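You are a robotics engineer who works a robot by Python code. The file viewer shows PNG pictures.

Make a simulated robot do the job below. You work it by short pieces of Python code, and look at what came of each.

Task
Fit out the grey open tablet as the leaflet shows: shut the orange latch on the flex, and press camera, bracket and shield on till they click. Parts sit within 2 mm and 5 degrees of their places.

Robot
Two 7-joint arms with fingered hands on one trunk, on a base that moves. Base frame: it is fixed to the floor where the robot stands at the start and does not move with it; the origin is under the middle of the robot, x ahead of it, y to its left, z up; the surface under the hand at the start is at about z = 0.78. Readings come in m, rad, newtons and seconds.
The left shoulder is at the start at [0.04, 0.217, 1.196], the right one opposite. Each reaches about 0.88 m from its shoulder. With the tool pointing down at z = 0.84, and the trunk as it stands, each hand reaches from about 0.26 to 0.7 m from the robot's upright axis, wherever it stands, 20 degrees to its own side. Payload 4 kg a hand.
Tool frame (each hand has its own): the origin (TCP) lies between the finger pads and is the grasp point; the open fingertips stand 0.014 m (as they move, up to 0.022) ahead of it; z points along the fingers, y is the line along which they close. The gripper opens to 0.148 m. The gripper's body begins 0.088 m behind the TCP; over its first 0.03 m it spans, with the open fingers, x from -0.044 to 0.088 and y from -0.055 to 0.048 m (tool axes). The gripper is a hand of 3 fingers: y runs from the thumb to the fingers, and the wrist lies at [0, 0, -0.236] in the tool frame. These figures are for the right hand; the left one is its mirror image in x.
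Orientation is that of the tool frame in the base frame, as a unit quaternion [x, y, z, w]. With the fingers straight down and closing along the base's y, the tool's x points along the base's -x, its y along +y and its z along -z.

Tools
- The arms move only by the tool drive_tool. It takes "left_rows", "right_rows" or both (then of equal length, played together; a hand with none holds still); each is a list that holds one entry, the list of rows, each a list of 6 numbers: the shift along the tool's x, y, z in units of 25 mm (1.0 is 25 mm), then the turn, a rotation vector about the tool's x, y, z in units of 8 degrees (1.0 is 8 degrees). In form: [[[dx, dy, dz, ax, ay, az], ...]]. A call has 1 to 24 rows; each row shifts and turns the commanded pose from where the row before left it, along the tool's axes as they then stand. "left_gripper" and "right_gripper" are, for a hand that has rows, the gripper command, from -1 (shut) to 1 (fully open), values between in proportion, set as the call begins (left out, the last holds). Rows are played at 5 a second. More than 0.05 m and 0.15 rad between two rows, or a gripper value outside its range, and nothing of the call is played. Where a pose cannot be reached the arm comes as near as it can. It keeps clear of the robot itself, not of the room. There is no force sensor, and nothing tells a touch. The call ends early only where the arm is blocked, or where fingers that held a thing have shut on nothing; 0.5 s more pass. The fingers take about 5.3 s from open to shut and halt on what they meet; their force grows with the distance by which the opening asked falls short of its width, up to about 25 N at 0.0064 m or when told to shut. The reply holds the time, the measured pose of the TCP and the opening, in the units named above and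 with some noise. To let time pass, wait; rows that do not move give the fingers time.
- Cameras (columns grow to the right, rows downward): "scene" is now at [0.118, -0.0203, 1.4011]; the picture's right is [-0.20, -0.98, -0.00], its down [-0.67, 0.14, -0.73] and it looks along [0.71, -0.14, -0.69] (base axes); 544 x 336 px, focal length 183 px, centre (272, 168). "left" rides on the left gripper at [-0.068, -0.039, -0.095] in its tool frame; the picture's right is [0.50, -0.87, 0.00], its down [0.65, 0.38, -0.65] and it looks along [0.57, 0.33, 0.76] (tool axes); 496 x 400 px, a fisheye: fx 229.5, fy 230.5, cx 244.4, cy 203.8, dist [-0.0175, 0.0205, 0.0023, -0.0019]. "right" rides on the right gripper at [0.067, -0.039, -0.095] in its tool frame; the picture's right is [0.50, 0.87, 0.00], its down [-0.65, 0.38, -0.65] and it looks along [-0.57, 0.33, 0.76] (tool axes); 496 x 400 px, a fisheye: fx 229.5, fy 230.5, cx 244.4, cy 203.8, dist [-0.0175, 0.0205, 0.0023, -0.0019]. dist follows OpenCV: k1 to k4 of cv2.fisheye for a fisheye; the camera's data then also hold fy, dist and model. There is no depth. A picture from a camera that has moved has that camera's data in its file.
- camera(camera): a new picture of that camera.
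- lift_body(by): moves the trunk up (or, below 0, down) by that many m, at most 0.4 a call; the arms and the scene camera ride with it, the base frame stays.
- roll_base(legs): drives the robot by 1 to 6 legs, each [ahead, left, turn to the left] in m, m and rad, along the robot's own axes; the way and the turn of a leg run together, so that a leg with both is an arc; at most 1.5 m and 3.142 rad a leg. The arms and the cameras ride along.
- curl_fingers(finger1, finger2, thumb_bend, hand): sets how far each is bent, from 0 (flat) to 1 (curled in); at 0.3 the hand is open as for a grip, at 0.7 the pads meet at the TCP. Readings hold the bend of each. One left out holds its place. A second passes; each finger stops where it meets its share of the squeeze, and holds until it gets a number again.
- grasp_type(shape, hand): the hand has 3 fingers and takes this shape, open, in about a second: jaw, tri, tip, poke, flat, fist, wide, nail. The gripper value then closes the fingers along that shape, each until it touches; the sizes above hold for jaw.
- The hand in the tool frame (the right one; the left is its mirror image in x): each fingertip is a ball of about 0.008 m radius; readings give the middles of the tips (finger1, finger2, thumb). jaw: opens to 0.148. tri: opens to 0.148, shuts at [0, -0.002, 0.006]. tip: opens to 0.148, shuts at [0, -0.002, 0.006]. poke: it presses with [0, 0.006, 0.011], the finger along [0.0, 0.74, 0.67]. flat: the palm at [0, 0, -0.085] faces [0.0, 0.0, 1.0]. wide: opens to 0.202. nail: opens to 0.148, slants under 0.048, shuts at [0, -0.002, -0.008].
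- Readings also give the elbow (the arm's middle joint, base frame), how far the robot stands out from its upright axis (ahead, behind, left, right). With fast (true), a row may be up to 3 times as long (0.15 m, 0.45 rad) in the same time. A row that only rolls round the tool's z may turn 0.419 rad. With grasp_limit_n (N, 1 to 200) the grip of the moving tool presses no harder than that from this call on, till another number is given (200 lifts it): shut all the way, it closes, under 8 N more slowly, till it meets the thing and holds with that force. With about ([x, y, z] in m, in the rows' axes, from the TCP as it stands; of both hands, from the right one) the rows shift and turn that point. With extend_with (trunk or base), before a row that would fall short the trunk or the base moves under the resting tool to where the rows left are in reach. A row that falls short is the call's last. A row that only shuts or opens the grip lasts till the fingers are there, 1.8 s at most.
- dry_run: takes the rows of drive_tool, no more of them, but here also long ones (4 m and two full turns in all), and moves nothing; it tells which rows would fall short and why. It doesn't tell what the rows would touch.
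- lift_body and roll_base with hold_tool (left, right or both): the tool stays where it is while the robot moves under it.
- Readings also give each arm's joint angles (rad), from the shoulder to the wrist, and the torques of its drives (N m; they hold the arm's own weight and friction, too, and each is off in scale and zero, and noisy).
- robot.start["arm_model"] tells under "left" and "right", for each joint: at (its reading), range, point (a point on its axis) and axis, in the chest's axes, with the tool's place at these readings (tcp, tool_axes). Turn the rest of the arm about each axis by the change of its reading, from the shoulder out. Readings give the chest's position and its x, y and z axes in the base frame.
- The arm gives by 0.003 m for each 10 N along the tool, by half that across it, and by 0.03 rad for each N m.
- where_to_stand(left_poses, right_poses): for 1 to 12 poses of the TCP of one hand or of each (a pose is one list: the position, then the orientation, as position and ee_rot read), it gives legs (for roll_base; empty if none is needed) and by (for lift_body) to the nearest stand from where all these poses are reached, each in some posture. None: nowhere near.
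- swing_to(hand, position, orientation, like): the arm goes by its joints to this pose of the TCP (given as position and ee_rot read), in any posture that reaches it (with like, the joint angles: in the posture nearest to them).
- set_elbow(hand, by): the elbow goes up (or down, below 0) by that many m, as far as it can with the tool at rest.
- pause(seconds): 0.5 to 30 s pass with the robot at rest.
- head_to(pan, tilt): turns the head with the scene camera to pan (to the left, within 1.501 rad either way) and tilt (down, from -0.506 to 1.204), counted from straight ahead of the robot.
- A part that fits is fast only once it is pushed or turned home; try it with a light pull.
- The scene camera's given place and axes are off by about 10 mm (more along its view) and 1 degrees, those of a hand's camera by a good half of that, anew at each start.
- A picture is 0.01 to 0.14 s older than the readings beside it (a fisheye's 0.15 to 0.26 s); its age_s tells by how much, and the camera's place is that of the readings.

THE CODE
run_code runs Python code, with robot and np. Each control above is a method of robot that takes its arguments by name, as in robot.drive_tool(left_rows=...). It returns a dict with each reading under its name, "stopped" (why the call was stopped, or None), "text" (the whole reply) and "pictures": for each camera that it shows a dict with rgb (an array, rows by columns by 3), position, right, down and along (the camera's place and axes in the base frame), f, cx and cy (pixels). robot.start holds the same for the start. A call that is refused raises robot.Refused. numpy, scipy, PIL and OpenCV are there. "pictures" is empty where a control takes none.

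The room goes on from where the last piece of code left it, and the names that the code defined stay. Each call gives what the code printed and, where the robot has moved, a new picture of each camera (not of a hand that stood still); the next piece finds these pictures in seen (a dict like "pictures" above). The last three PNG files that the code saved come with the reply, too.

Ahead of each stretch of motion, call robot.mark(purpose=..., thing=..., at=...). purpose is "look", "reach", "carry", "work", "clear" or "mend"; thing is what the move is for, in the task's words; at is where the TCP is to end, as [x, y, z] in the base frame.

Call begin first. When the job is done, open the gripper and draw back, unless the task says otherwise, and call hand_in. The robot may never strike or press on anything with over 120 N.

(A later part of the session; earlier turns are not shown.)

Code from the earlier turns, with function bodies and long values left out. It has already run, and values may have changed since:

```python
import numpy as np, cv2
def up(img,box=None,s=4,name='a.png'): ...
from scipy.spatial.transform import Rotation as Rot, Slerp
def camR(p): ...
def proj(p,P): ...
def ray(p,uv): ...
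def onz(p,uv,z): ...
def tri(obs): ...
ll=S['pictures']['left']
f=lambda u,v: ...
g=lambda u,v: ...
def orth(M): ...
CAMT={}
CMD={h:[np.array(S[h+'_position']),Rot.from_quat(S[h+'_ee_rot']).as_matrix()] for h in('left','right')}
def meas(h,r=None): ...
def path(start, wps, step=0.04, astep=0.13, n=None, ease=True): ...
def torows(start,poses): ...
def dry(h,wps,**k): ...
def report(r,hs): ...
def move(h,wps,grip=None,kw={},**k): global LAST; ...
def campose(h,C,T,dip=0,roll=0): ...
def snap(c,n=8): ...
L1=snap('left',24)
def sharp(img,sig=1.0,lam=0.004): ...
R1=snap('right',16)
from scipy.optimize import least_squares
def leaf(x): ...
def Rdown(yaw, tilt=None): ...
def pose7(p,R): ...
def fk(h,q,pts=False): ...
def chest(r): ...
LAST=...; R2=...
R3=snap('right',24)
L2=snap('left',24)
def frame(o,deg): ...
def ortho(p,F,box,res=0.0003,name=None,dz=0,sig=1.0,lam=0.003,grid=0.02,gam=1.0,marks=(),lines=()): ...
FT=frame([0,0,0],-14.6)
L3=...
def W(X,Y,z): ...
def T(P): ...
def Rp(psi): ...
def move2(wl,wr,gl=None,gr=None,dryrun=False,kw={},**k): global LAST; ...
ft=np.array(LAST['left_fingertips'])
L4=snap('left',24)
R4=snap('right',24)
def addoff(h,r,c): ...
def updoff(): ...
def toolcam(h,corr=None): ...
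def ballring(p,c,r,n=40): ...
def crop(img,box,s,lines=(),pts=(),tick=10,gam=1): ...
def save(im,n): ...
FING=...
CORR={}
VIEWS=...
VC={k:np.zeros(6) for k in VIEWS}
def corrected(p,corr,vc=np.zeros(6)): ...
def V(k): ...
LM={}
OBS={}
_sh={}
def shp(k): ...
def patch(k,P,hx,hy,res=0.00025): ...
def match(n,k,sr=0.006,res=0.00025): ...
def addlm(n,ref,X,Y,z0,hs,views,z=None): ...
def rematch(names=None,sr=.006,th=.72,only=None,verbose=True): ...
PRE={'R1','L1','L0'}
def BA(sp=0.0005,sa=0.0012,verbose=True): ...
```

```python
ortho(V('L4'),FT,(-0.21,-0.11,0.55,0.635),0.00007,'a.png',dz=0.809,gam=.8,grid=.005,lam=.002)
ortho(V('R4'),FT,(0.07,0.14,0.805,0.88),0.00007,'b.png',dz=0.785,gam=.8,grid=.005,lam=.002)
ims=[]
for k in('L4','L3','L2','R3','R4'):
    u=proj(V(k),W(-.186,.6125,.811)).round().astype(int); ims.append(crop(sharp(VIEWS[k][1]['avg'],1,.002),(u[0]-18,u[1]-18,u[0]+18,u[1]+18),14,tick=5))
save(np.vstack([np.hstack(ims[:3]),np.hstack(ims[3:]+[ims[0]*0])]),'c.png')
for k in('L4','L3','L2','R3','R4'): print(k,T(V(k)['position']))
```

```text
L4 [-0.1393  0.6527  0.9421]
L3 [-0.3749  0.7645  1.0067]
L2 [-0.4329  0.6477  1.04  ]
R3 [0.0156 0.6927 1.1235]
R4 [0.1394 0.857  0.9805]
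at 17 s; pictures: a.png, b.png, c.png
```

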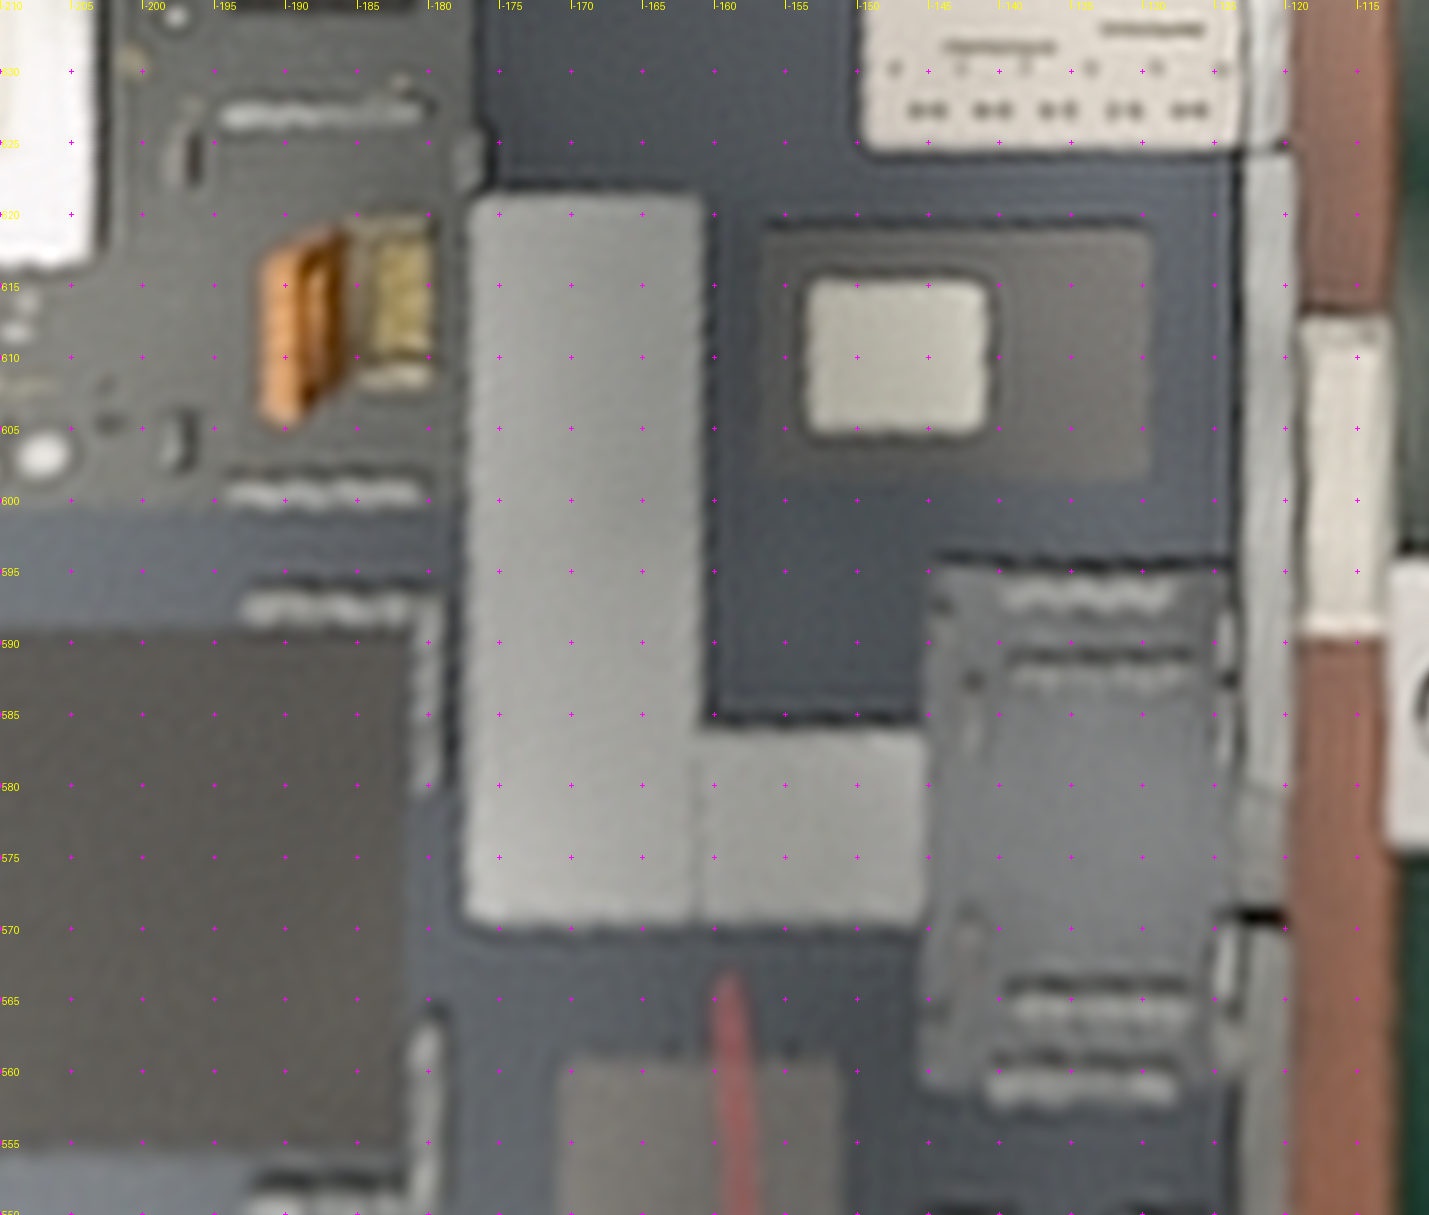

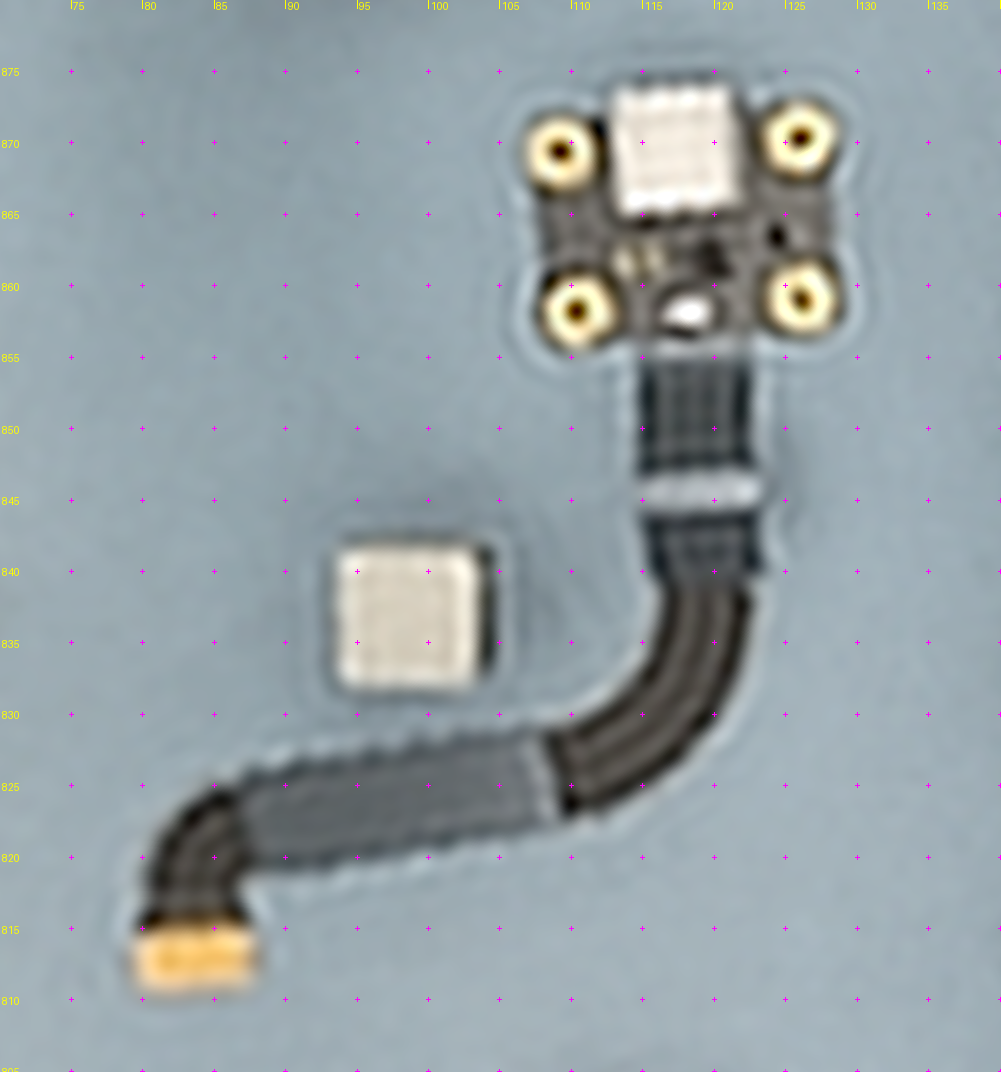

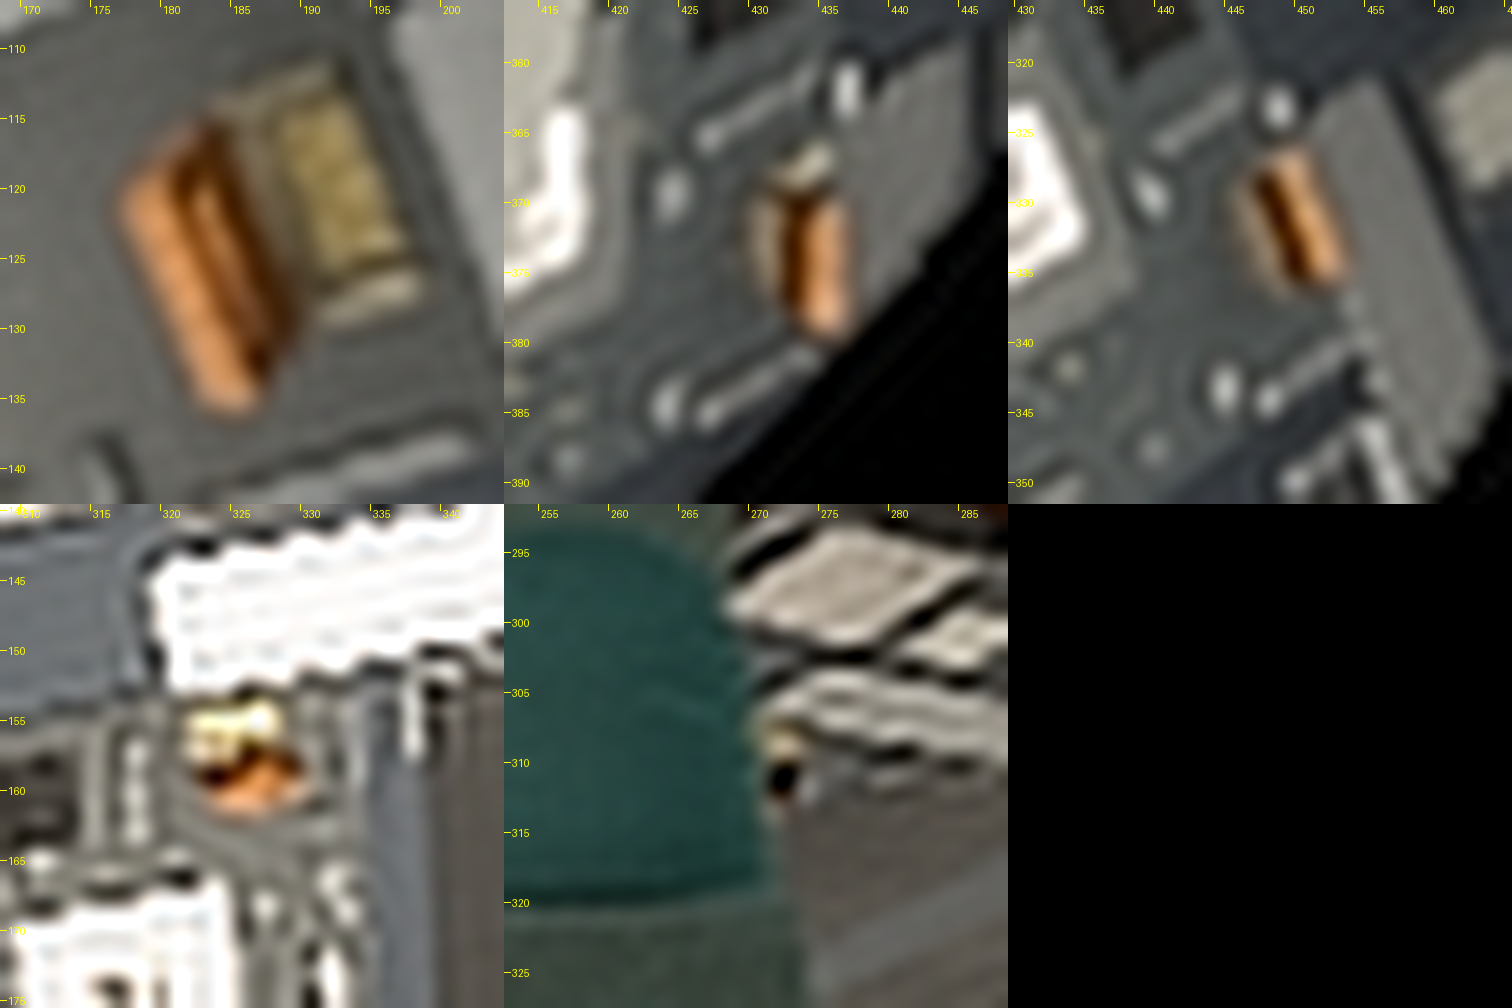

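```python
robot.mark(purpose="reach",thing="flex",at=W(.118,.862,.795).tolist())
r=robot.grasp_type(shape='nail',hand='right'); LAST=r; print(r['right_fingertips'],r['right_bend'],r['right_opening'],r['right_position'])
c=robot.camera(camera='right')['pictures']['right']; print(c['position'],R4['position'],c['along'],R4['along'])
c=robot.camera(camera='left')['pictures']['left']; print(c['position'],L4['position'],c['along'],L4['along'])
def dryl(h,wps):
    r=robot.dry_run(**{h+'_rows':[torows(CMD[h],wps)]}); print(r['text']); return r
r=dryl('right',[(W(.118,.862,.795),Rp(93)),(W(.118,.862,.86),Rp(93)),(W(-.05,.577,.86),Rp(0))])
print(r.keys())
```

```text
[[0.0713, 0.0414, 0.0067], [-0.0711, 0.0417, 0.0059], [0.0, -0.0825, 0.0061]] [0.3, 0.3, 0.3] 0.148 [0.7656, -0.2858, 0.892]
[ 0.7882 -0.3611  0.9873] [ 0.7883 -0.3611  0.9872] [-0.1701  0.6315 -0.7565] [-0.17    0.6314 -0.7566]
[ 0.6685 -0.0254  0.9509] [ 0.6685 -0.0253  0.9511] [-0.5694  0.326  -0.7546] [-0.5695  0.3257 -0.7547]
every row is in reach
right fingertips at the last pose, as now bent (base frame): [[0.513, -0.038, 0.855], [0.65, -0.074, 0.856], [0.55, -0.175, 0.855]]
dict_keys(['stopped', 'text', 'every row is in reach', 'right fingertips at the last pose, as now bent (base frame)', 'pictures'])
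at 18 s; pictures: scene
```

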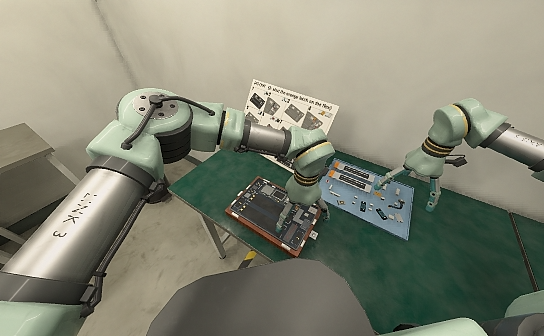

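```python
def G(w): return float(np.clip(2*w/0.148-1,-1,1))
PO=campose('left',W(-.305,.512,.968),W(-.16,.595,.81),dip=38)
print(T(PO[0]))
sl=Slerp([0,1],Rot.from_matrix([CMD['left'][1],PO[1]]))
wl=[(W(-.24,.545,.885),sl(.55).as_matrix()),PO]
for i,(p,R) in enumerate(path(CMD['left'],wl,n=22)):
    rad=max(.008,.082-.074*max(0,(i*.2-.3))/5.3); t=p+(ft*[rad/.082,rad/.082,0]+[0,0,.014])@R.T
    if i%3==0: print(i,T(p),round(t[:,2].min()-.008,3))
PR=(W(.118,.8617,.812),Rp(93.1))
r=move2(wl,[PR],dryrun=True,n=22)
```

```text
[-0.2865  0.5221  0.8467]
0 [-0.1627  0.574   0.856 ] 0.833
3 [-0.1738  0.5698  0.8602] 0.832
6 [-0.1936  0.5624  0.8676] 0.832
9 [-0.2222  0.5517  0.8783] 0.835
12 [-0.2496  0.5403  0.8771] 0.829
15 [-0.2681  0.5312  0.8618] 0.814
18 [-0.2799  0.5254  0.8521] 0.808
21 [-0.2865  0.5221  0.8467] 0.808
every row is in reach
left fingertips at the last pose, as now bent (base frame): [[0.657, 0.135, 0.873], [0.567, 0.194, 0.779], [0.52, 0.098, 0.873]]
right fingertips at the last pose, as now bent (base frame): [[0.75, -0.392, 0.808], [0.778, -0.253, 0.808], [0.884, -0.347, 0.809]]
at 18 s; pictures: scene
```

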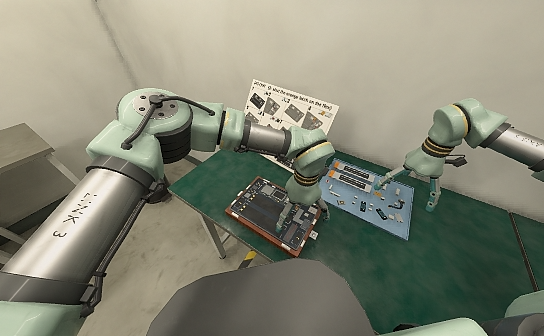

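```python
PO=campose('left',W(-.30,.515,.988),W(-.16,.595,.81),dip=38)
sl=Slerp([0,1],Rot.from_matrix([CMD['left'][1],PO[1]]))
wl=[(W(-.235,.547,.885),sl(.55).as_matrix()),PO]
PR=(W(.118,.8617,.818),Rp(93.1))
robot.mark(purpose="reach",thing="flex",at=PR[0].tolist())
r=move2(wl,[PR],gl=G(0.013),gr=G(0.033),n=24)
print(r['right_fingertips'],r['right_bend'],r['left_fingertips'],r['left_bend'])
def take(k,h,n=16):
    p=snap(h,n); p['read']=LAST; p['cmd']=[x.copy() for x in CMD[h]]; VIEWS[k]=(h,p); VC[k]=np.zeros(6); _sh.pop(k,None); addoff(h,LAST,p); return p
def tool(k,raw=False):
    h,p=VIEWS[k]; vc=np.zeros(6) if raw else VC[k]
    R=Rot.from_rotvec(vc[3:]).as_matrix()@camR(p)@CAMT[h][1].T
    return p['position']+vc[:3]-R@CAMT[h][0],R
take('R5','right'); take('L5','left')
print(T(tool('R5')[0]),T(meas('right')[0]),T(CMD['right'][0]))
save(crop(sharp(VIEWS['R5'][1]['avg'],1,.003),(170,110,340,260),8),'a.png')
```

```text
t 23.2 stopped None
left [0.5784 0.1502 0.8625] err mm [ 1.7  1.1 -2.9] rot err deg [0.13 0.18 0.06] open 0.0117 q [1.422, 0.567, -1.623, 1.787, -1.449, 0.995, -2.128] tq [21.34, -0.3, 8.34, -0.58, 0.52, 0.01, -0.36]
right [ 0.8035 -0.3306  0.819 ] err mm [-0.6  0.8  1. ] rot err deg [-0.16  0.02 -0.11] open 0.0325 q [1.405, 1.412, -1.56, 1.588, -2.119, 1.696, 0.375] tq [9.97, 3.6, 6.47, 0.3, -0.07, -0.07, -0.14]
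[[0.0213, 0.012, -0.0089], [-0.0212, 0.0125, -0.0079], [0.0003, -0.0241, -0.0081]] [0.66, 0.66, 0.54] [[-0.011, 0.0071, 0.0061], [0.0121, 0.0063, 0.0062], [-0.0008, -0.0141, 0.0062]] [0.67, 0.67, 0.67]
[0.1176 0.8622 0.8199] [0.1174 0.8609 0.819 ] [0.118  0.8617 0.818 ]
at 23 s; pictures: scene, right, left, a.png
```

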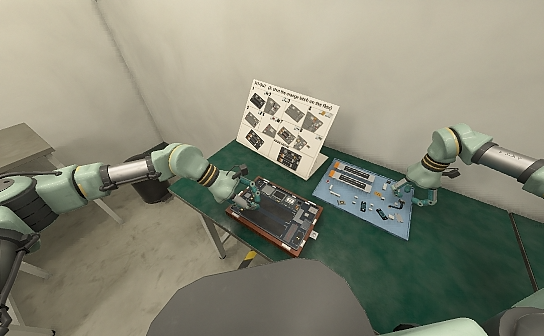

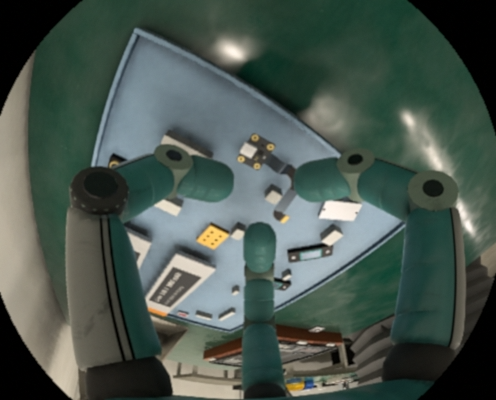

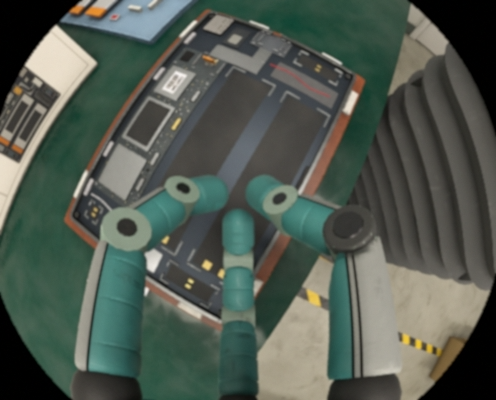

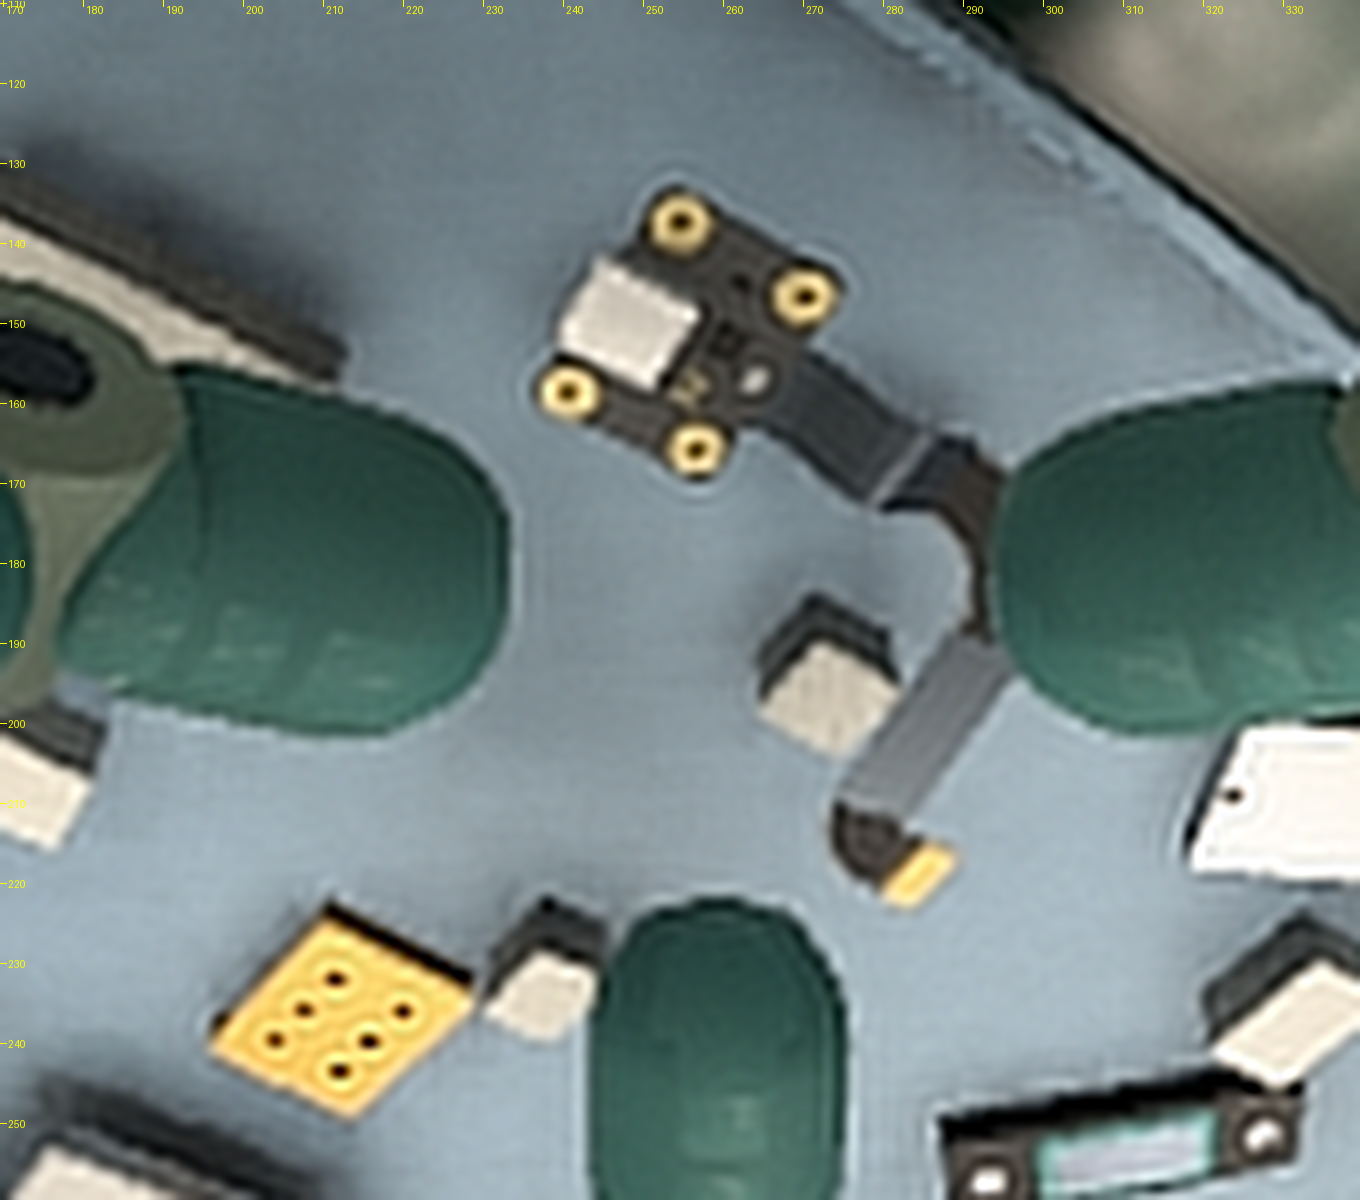

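```python
for n in('spkR','chipS','chipB','gold','label','simcage','spkL','campad','ant2','ant1'): LM[n]['views'].append('L5')
for n in('t_shield','t_port','t_spk2','t_b1r'): LM[n]['views'].append('R5')
for i,(x,y) in enumerate([(109.2,869.4),(126.0,870.3),(110.4,858.2),(126.1,859.0)]): addlm('t_h%d'%i,'R4',x,y,.785,(2.8,2.8),['R5'])
addlm('t_end2','R4',83.6,813.6,.785,(5,3.5),['R5','R3'])
addlm('t_usb','R4',117.2,869.5,.785,(5.2,5.2),['R5'],z=.788)
addlm('t_blk','R4',98.5,837,.785,(6,6),['R5','R3'],z=.79)
addlm('t_hump','R4',119,845.5,.785,(4.5,3),['R5'],z=.788)
addlm('cpu','L5',-262,628,.809,(22,15),['R2','R3'])
rematch(only=['R5','L5'],sr=.004); rematch(['cpu','t_blk','t_end2'],sr=.004); BA(verbose=False); rematch(sr=.003,verbose=False); BA()
print(T(tool('R5')[0]))
```

```text
spkR:  L5 0.97 [-2.3 -0.1]
chipS:  L5 0.94 [-3.8 -1.7]
chipB:  L5 0.95 [-3.6 -1.9]
gold:  L5 0.94 [-0.   0.3]
label:  L5 0.70 [1.7 1.9]
simcage:  L5 0.00 None
batB: 
batA: 
spkL:  L5 0.81 [-1.1 -0.8]
redpad: 
campad:  L5 0.87 [-2.1 -2.9]
ant1:  L5 0.81 [1.6 1.5]
ant2:  L5 0.73 [-3.8 -2.2]
t_shield:  R5 0.94 [1.7 2.2]
t_end: 
t_port:  R5 0.89 [1.2 1.8]
t_spk1: 
t_spk2:  R5 0.72 [1.4 2.6]
t_sim: 
t_cam: 
t_red: 
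t_b1r:  R5 0.98 [2.5 2.4]
t_b1l: 
t_h0:  R5 0.94 [1.3 1.9]
t_h1:  R5 0.93 [1.2 1.8]
t_h2:  R5 0.94 [1.3 2. ]
t_h3:  R5 0.94 [1.2 2. ]
t_end2:  R5 0.98 [1.6 2.7]
t_usb:  R5 0.96 [1.7 2.3]
t_blk:  R5 0.87 [0.4 1.1]
t_hump:  R5 0.78 [1.8 1.6]
cpu: 
cpu:  R2 0.87 [ 0.4 -0.1] R3 0.92 [0.6 0.2]
t_blk:  R5 0.87 [0.4 1.1] R3 0.89 [0.8 1.1]
t_end2:  R5 0.98 [1.6 2.7] R3 0.93 [-0.6 -0. ]
cost 42.505783089614226
L [ 3.9885 -6.3164  6.8183  0.1516  6.701   6.3767] [0.3975 0.3853 0.4026 2.164  1.6062 1.3202]
R [-7.8813  2.4582 10.0094  2.1838 -3.6985 -4.1731] [0.5431 0.4278 0.4853 1.8919 1.9877 1.5984]
cost 43.98912168810023
L [ 4.0182 -6.3965  6.8274 -0.2685  6.5967  6.5065] [0.3972 0.3802 0.4025 2.1375 1.6065 1.3144]
R [-7.8792  2.4641 10.0341  2.2425 -3.6815 -4.2025] [0.5443 0.429  0.4847 1.8971 1.9982 1.599 ]
R1 [-0.   1.1  0.1  0.5 -0.2  1.3] 3 rms 0.08
R2 [-0.1  0.3 -0.9 -0.1  0.3 -1.3] 21 rms 0.14
R3 [ 0.1 -0.1  1.   0.3 -0.9 -0.1] 23 rms 0.1
R4 [ 0.2 -0.6 -0.8 -1.5 -0.2  0.3] 18 rms 0.13
L1 [-0.2  0.3 -0.1  0.1 -0.   1.1] 5 rms 0.05
L2 [-0.1  0.6 -0.   0.5  0.2  0.2] 5 rms 0.34
L3 [ 0.4  0.1  0.3 -0.5 -0.5  1.2] 4 rms 0.12
L4 [ 0.1 -0.2 -0.1 -0.1  0.5  0.5] 9 rms 0.11
L0 [ 0.9  1.3 -0.1 -0.1  0.1 -1.6] 6 rms 0.07
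R5 [-0.6  0.5  0.2  0.5  0.5  0.9] 11 rms 0.07
L5 [-0.  -0.6  0.5 -0.7 -0.5 -1. ] 10 rms 0.09
spkR [-134.9  524.9  805.6] [0.5 0.5 0.6]
chipS [-147.1  609.6  807.6] [0.4 0.4 0.5]
chipB [-187.   638.8  808.1] [0.4 0.4 0.5]
gold [-252.1  604.3  808.6] [0.4 0.4 0.6]
label [-221.3  630.3  805.7] [0.4 2.6 4.1]
simcage [-140.2  635.6  809.8] [0.4 0.4 0.5]
batB [-338.3  517.6  805.3] [0.5 0.8 0.9]
batA [-337.9  571.8  805.8] [0.6 0.9 1.2]
spkL [-358.8  529.9  806.9] [0.5 0.7 1.1]
redpad [-356.9  591.9  806.2] [0.7 1.2 1.6]
campad [-353.9  635.3  807.3] [0.5 0.5 0.9]
ant1 [-215.3  651.6  808.9] [0.4 0.4 0.6]
ant2 [-162.9  651.8  809. ] [0.4 0.4 0.5]
t_shield [ 37.3 851.7 787.4] [0.4 0.6 0.8]
t_end [ 84.1 815.1 783.9] [0.5 0.5 0.8]
t_port [117.8 863.8 784.7] [0.5 0.5 0.9]
t_spk1 [  4.8 765.4 788.4] [0.4 0.5 0.8]
t_spk2 [ 64.8 767.7 787.3] [0.5 0.5 0.8]
t_sim [-63.8 741.3 785.5] [0.4 0.5 0.9]
t_cam [ 61.6 942.7 786.3] [22.7 12.  42.9]
t_red [-143.3  810.1  788.1] [0.5 0.7 1.1]
t_b1r [-14.7 853.4 795.9] [0.4 0.5 0.7]
t_b1l [-107.9  853.6  796.3] [0.5 0.6 1. ]
t_h0 [109.8 870.  784.2] [0.5 0.6 1. ]
t_h1 [126.7 870.9 784.4] [0.5 0.6 1.1]
t_h2 [111.  858.8 784.1] [0.5 0.6 1. ]
t_h3 [126.8 859.6 784.2] [0.5 0.5 1. ]
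t_end2 [ 83.9 814.  783.5] [0.5 0.5 0.8]
t_usb [118.1 869.9 786. ] [0.5 0.6 1. ]
t_blk [100.5 838.2 791.4] [0.5 0.5 0.8]
t_hump [120.5 845.8 787.3] [0.5 0.6 1. ]
cpu [-260.6  628.8  809.6] [0.5 0.5 0.7]
[array([-0.2, -0.1]), array([ 1. , -0.3]), array([-1.8,  0.5]), array([1.5, 1. ]), array([-0.2,  0. ]), array([0.1, 1.2])]
[0.1173 0.8614 0.8202]
at 23 s; pictures: none, as the robot has not moved
```

```python
print(T(tool('R4')[0]-W(0.085,0.815,0.89))*1e3,T(tool('R5')[0]-CMD['right'][0])*1e3, np.degrees(Rot.from_matrix(tool('R4')[1]@Rp(90).T).as_rotvec()),np.degrees(Rot.from_matrix(tool('R5')[1]@CMD['right'][1].T).as_rotvec()))
def fingers(k,box=(140,120,390,300),s=6,extra=(),pts=(),gam=.8):
    h,p=VIEWS[k]; tc=toolcam(h,CORR[h])
    return crop(sharp(p['avg'],1,.003),box,s,[ballring(tc,c,.008) for c in p['read'][h+'_fingertips']]+list(extra),[proj(tc,[0,0,0])]+list(pts),gam=gam)
save(fingers('R5'),'a.png'); save(fingers('L5',(150,150,330,280),7),'b.png')
```

```text
[-0.7737  0.5922  1.2677] [-0.6856 -0.2997  2.1598] [-0.0639 -0.1203 -0.1087] [-0.0178  0.0152 -0.181 ]
at 23 s; pictures: a.png, b.png
```

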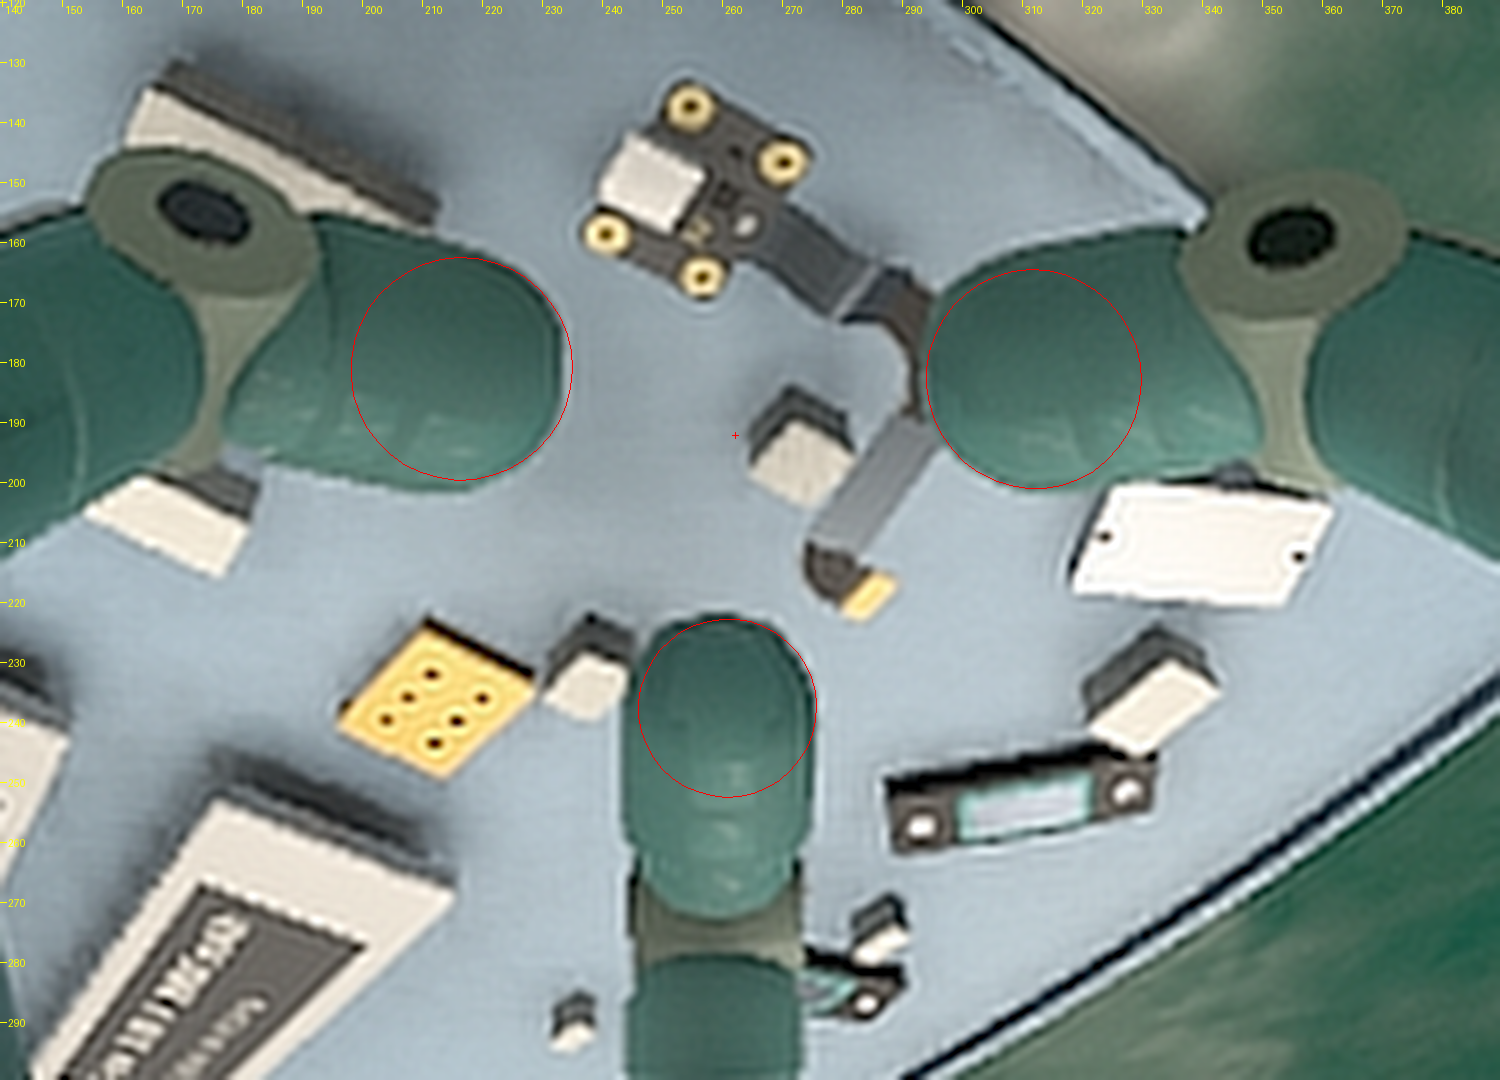

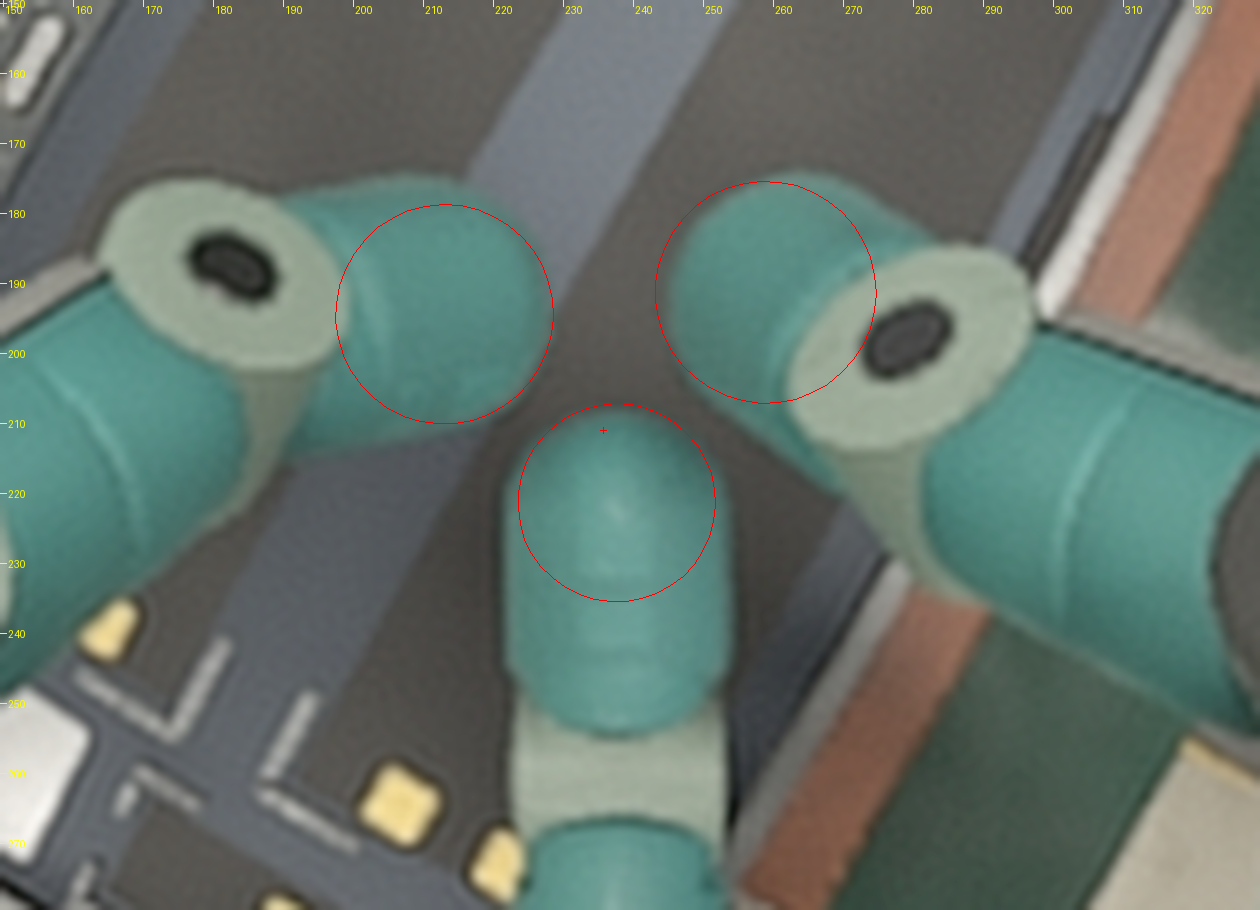

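```python
tc=toolcam('right',CORR['right'])
def onplane(p,uv,n,d):
    r_=ray(p,np.array(uv,float)); o=p['position']; return o+r_*(d-o@n)/(r_@n)
for nm,ut,uf,w in[('nail DIP',(173.5,155),(355,159),.0085),('nail PIP',(99,185),(432,188),.0095),('open DIP',(98.5,124.3),(421.5,131.5),.0085),('open PIP',(79,186),(448,188),.0095)]:
    a=onplane(tc,ut,np.array([1,0,0]),w); b=onplane(tc,uf,np.array([.5,-.866,0]),w); print(nm,'thumb r,z',-a[1],a[2],'f1 r,z',b@[.866,.5,0],b[2])
tl=toolcam('left',CORR['left'])
for nm,ut,w in[('jaw shut DIP',(279,198.3),.0085),('PIP',(349,226),.011)]:
    a=onplane(tl,ut,np.array([-1,0,0]),w); print(nm,-a[1],a[2])
save(np.hstack([ortho(V(k),FT,(-0.165,-0.105,0.535,0.655),0.000085,dz=0.808,gam=.8,grid=.005,lam=.002) for k in('L4','L5')]),'a.png')
save(np.hstack([ortho(V(k),FT,(0.08,0.165,0.80,0.93),0.00011,dz=0.783,gam=.8,grid=.005,lam=.002) for k in('R4','R5')]),'b.png')
for k in('L4','L5','R4','R5'): print(k,T(V(k)['position']))
```

```text
nail DIP thumb r,z 0.04520894864717553 -0.01610436117812085 f1 r,z 0.044562943911868366 -0.016345605241395472
nail PIP thumb r,z 0.06039016548726288 -0.0459185877918299 f1 r,z 0.060602798298272774 -0.04591574448218266
open DIP thumb r,z 0.07737694776714034 -0.017559891368291294 f1 r,z 0.07677050468476035 -0.01728398093796596
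open PIP thumb r,z 0.06505846956329697 -0.049284815588007326 f1 r,z 0.06517059671482679 -0.048644007116987006
jaw shut DIP 0.02598995832512638 -0.014720597101866573
PIP 0.04673155625818829 -0.04276633761343055
L4 [-0.1399  0.6527  0.9417]
L5 [-0.2944  0.5178  0.9802]
R4 [0.14   0.8569 0.9804]
R5 [0.1709 0.9058 0.9092]
at 23 s; pictures: a.png, b.png
```

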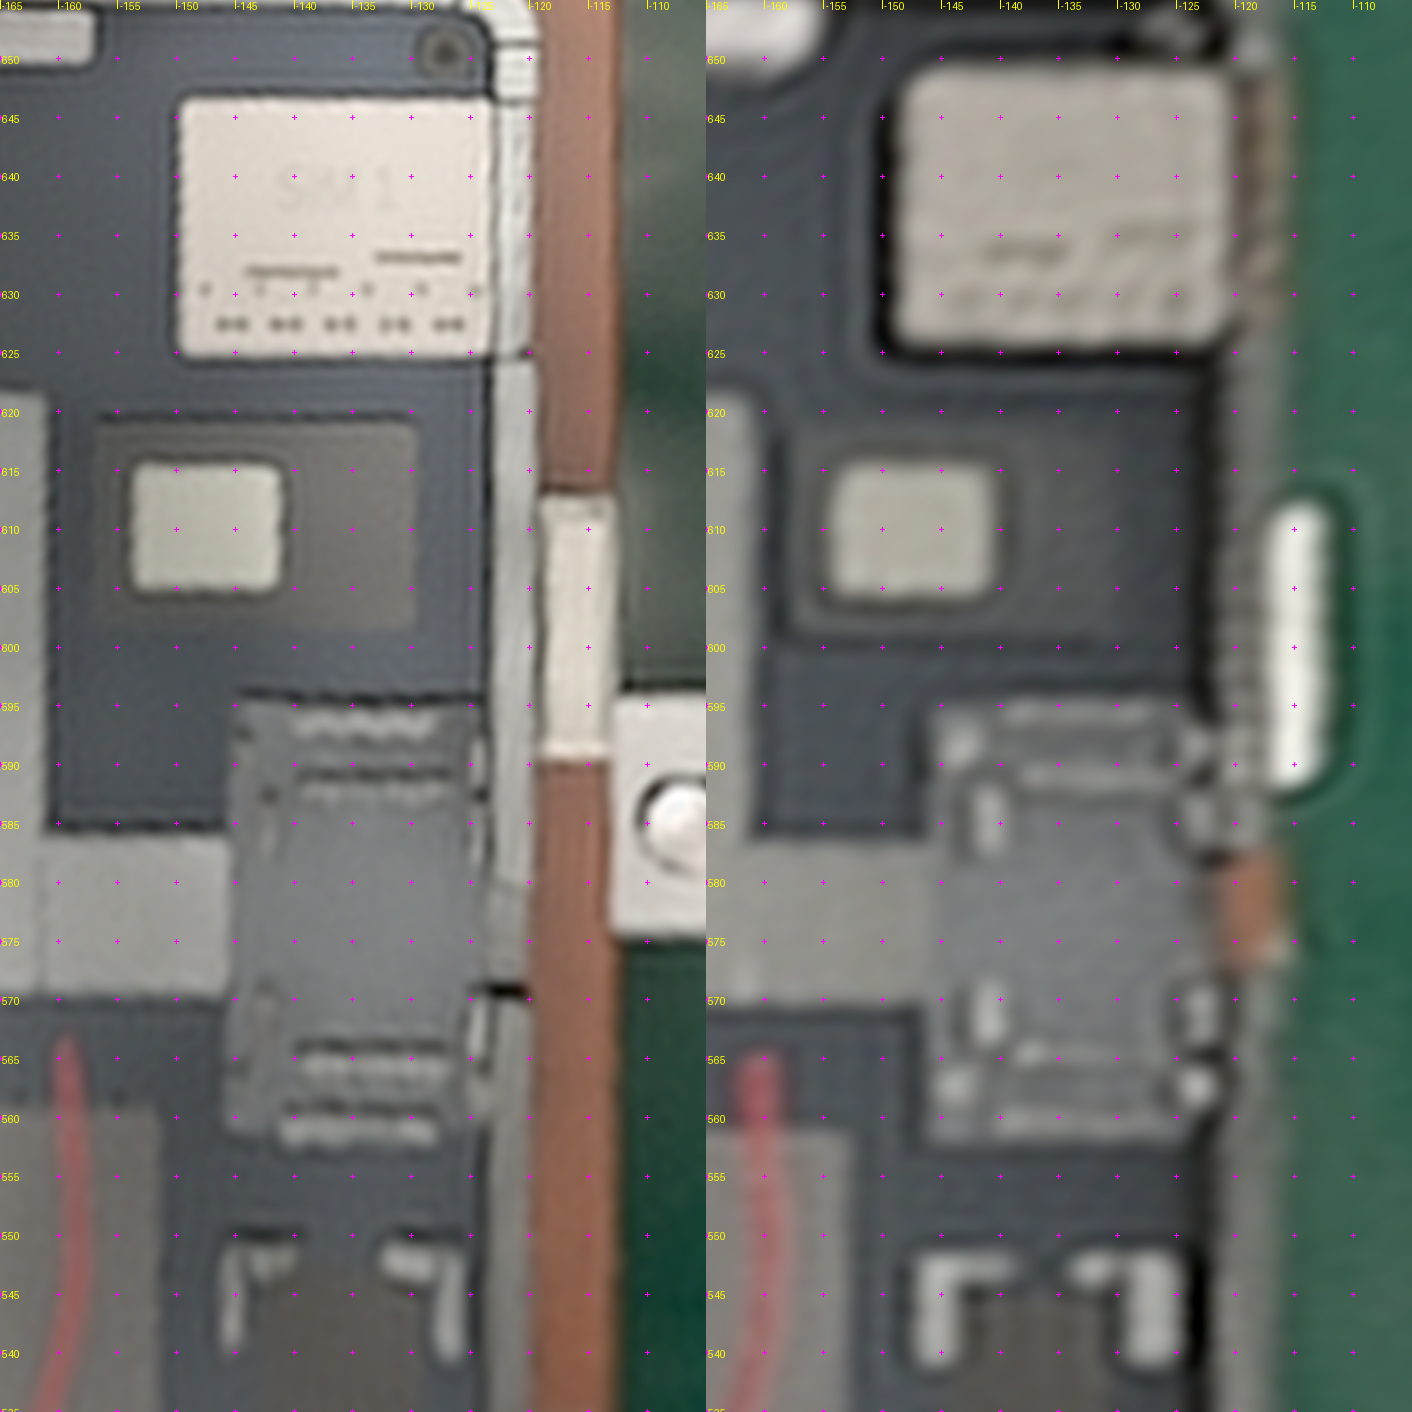

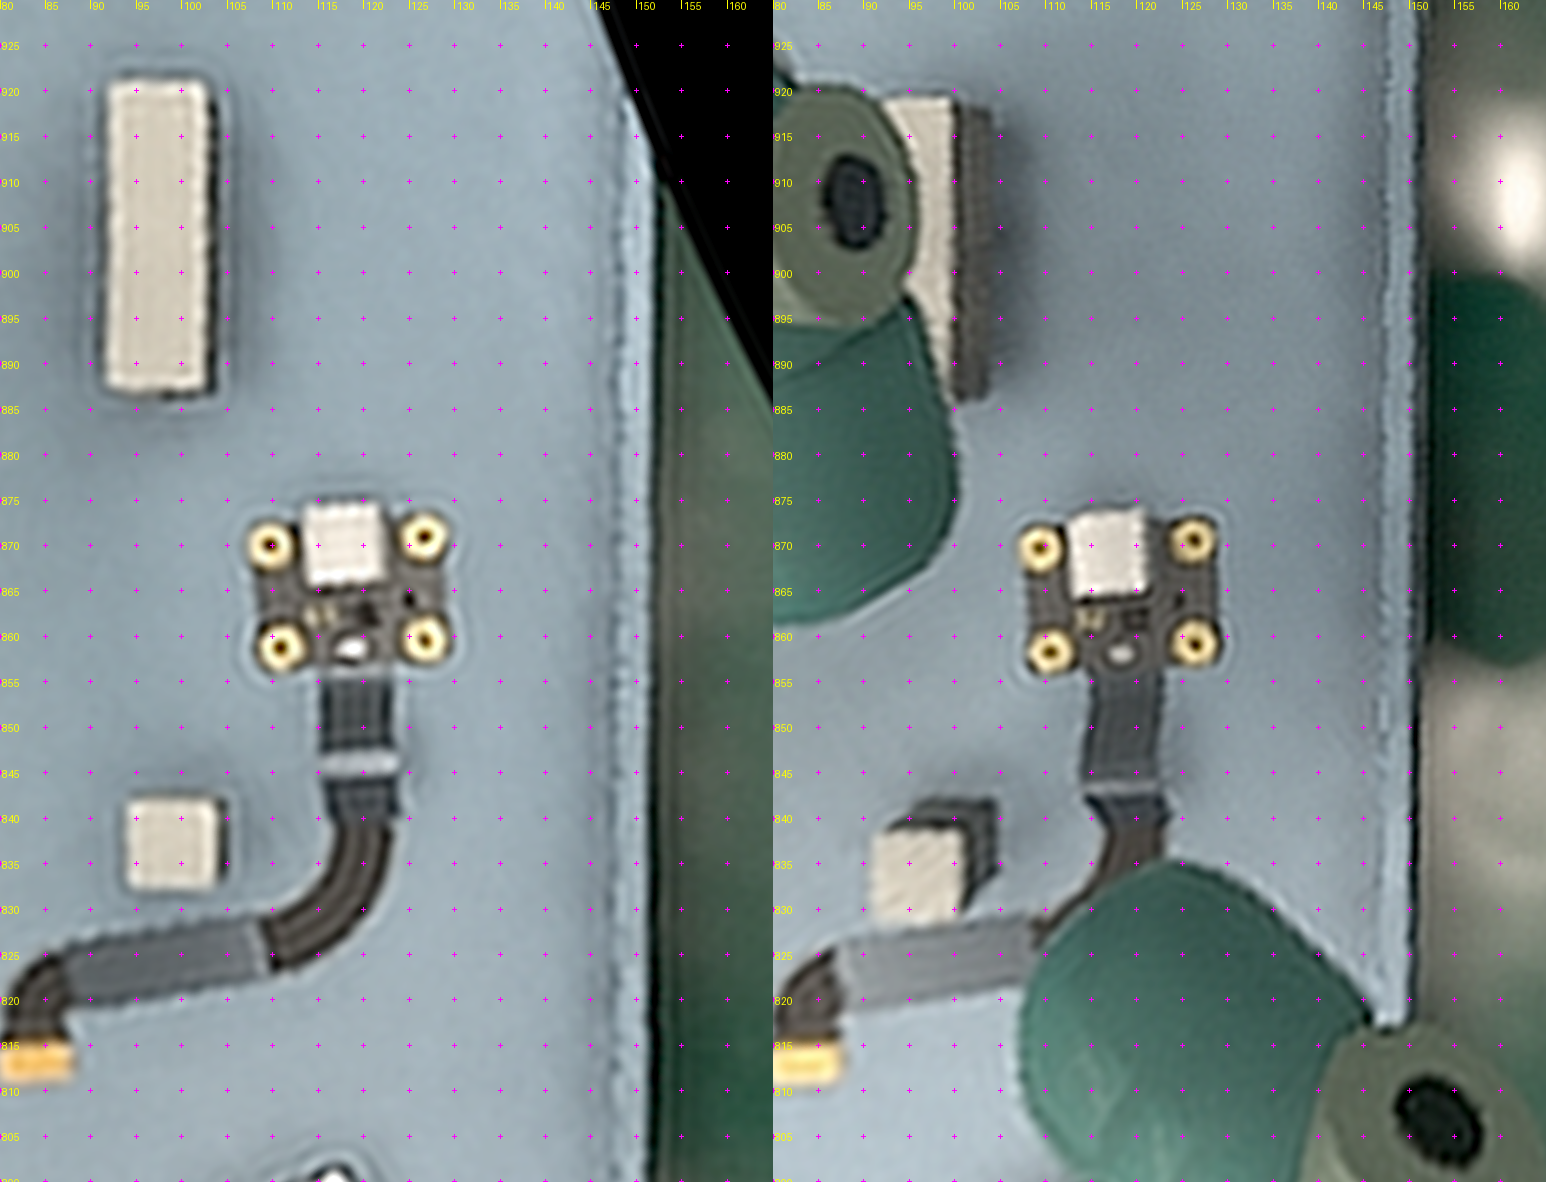

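```python
ortho(V('R4'),FT,(-0.18,0.16,0.71,0.97),0.00022,'a.png',dz=0.7905,grid=.01)
ortho(V('R3'),FT,(-0.18,0.16,0.71,0.97),0.00022,'b.png',dz=0.7905,grid=.01)
save(crop(sharp(VIEWS['L5'][1]['avg'],1,.003),(40,0,200,60),9,gam=.8),'c.png')
```

```text
at 23 s; pictures: a.png, b.png, c.png
```

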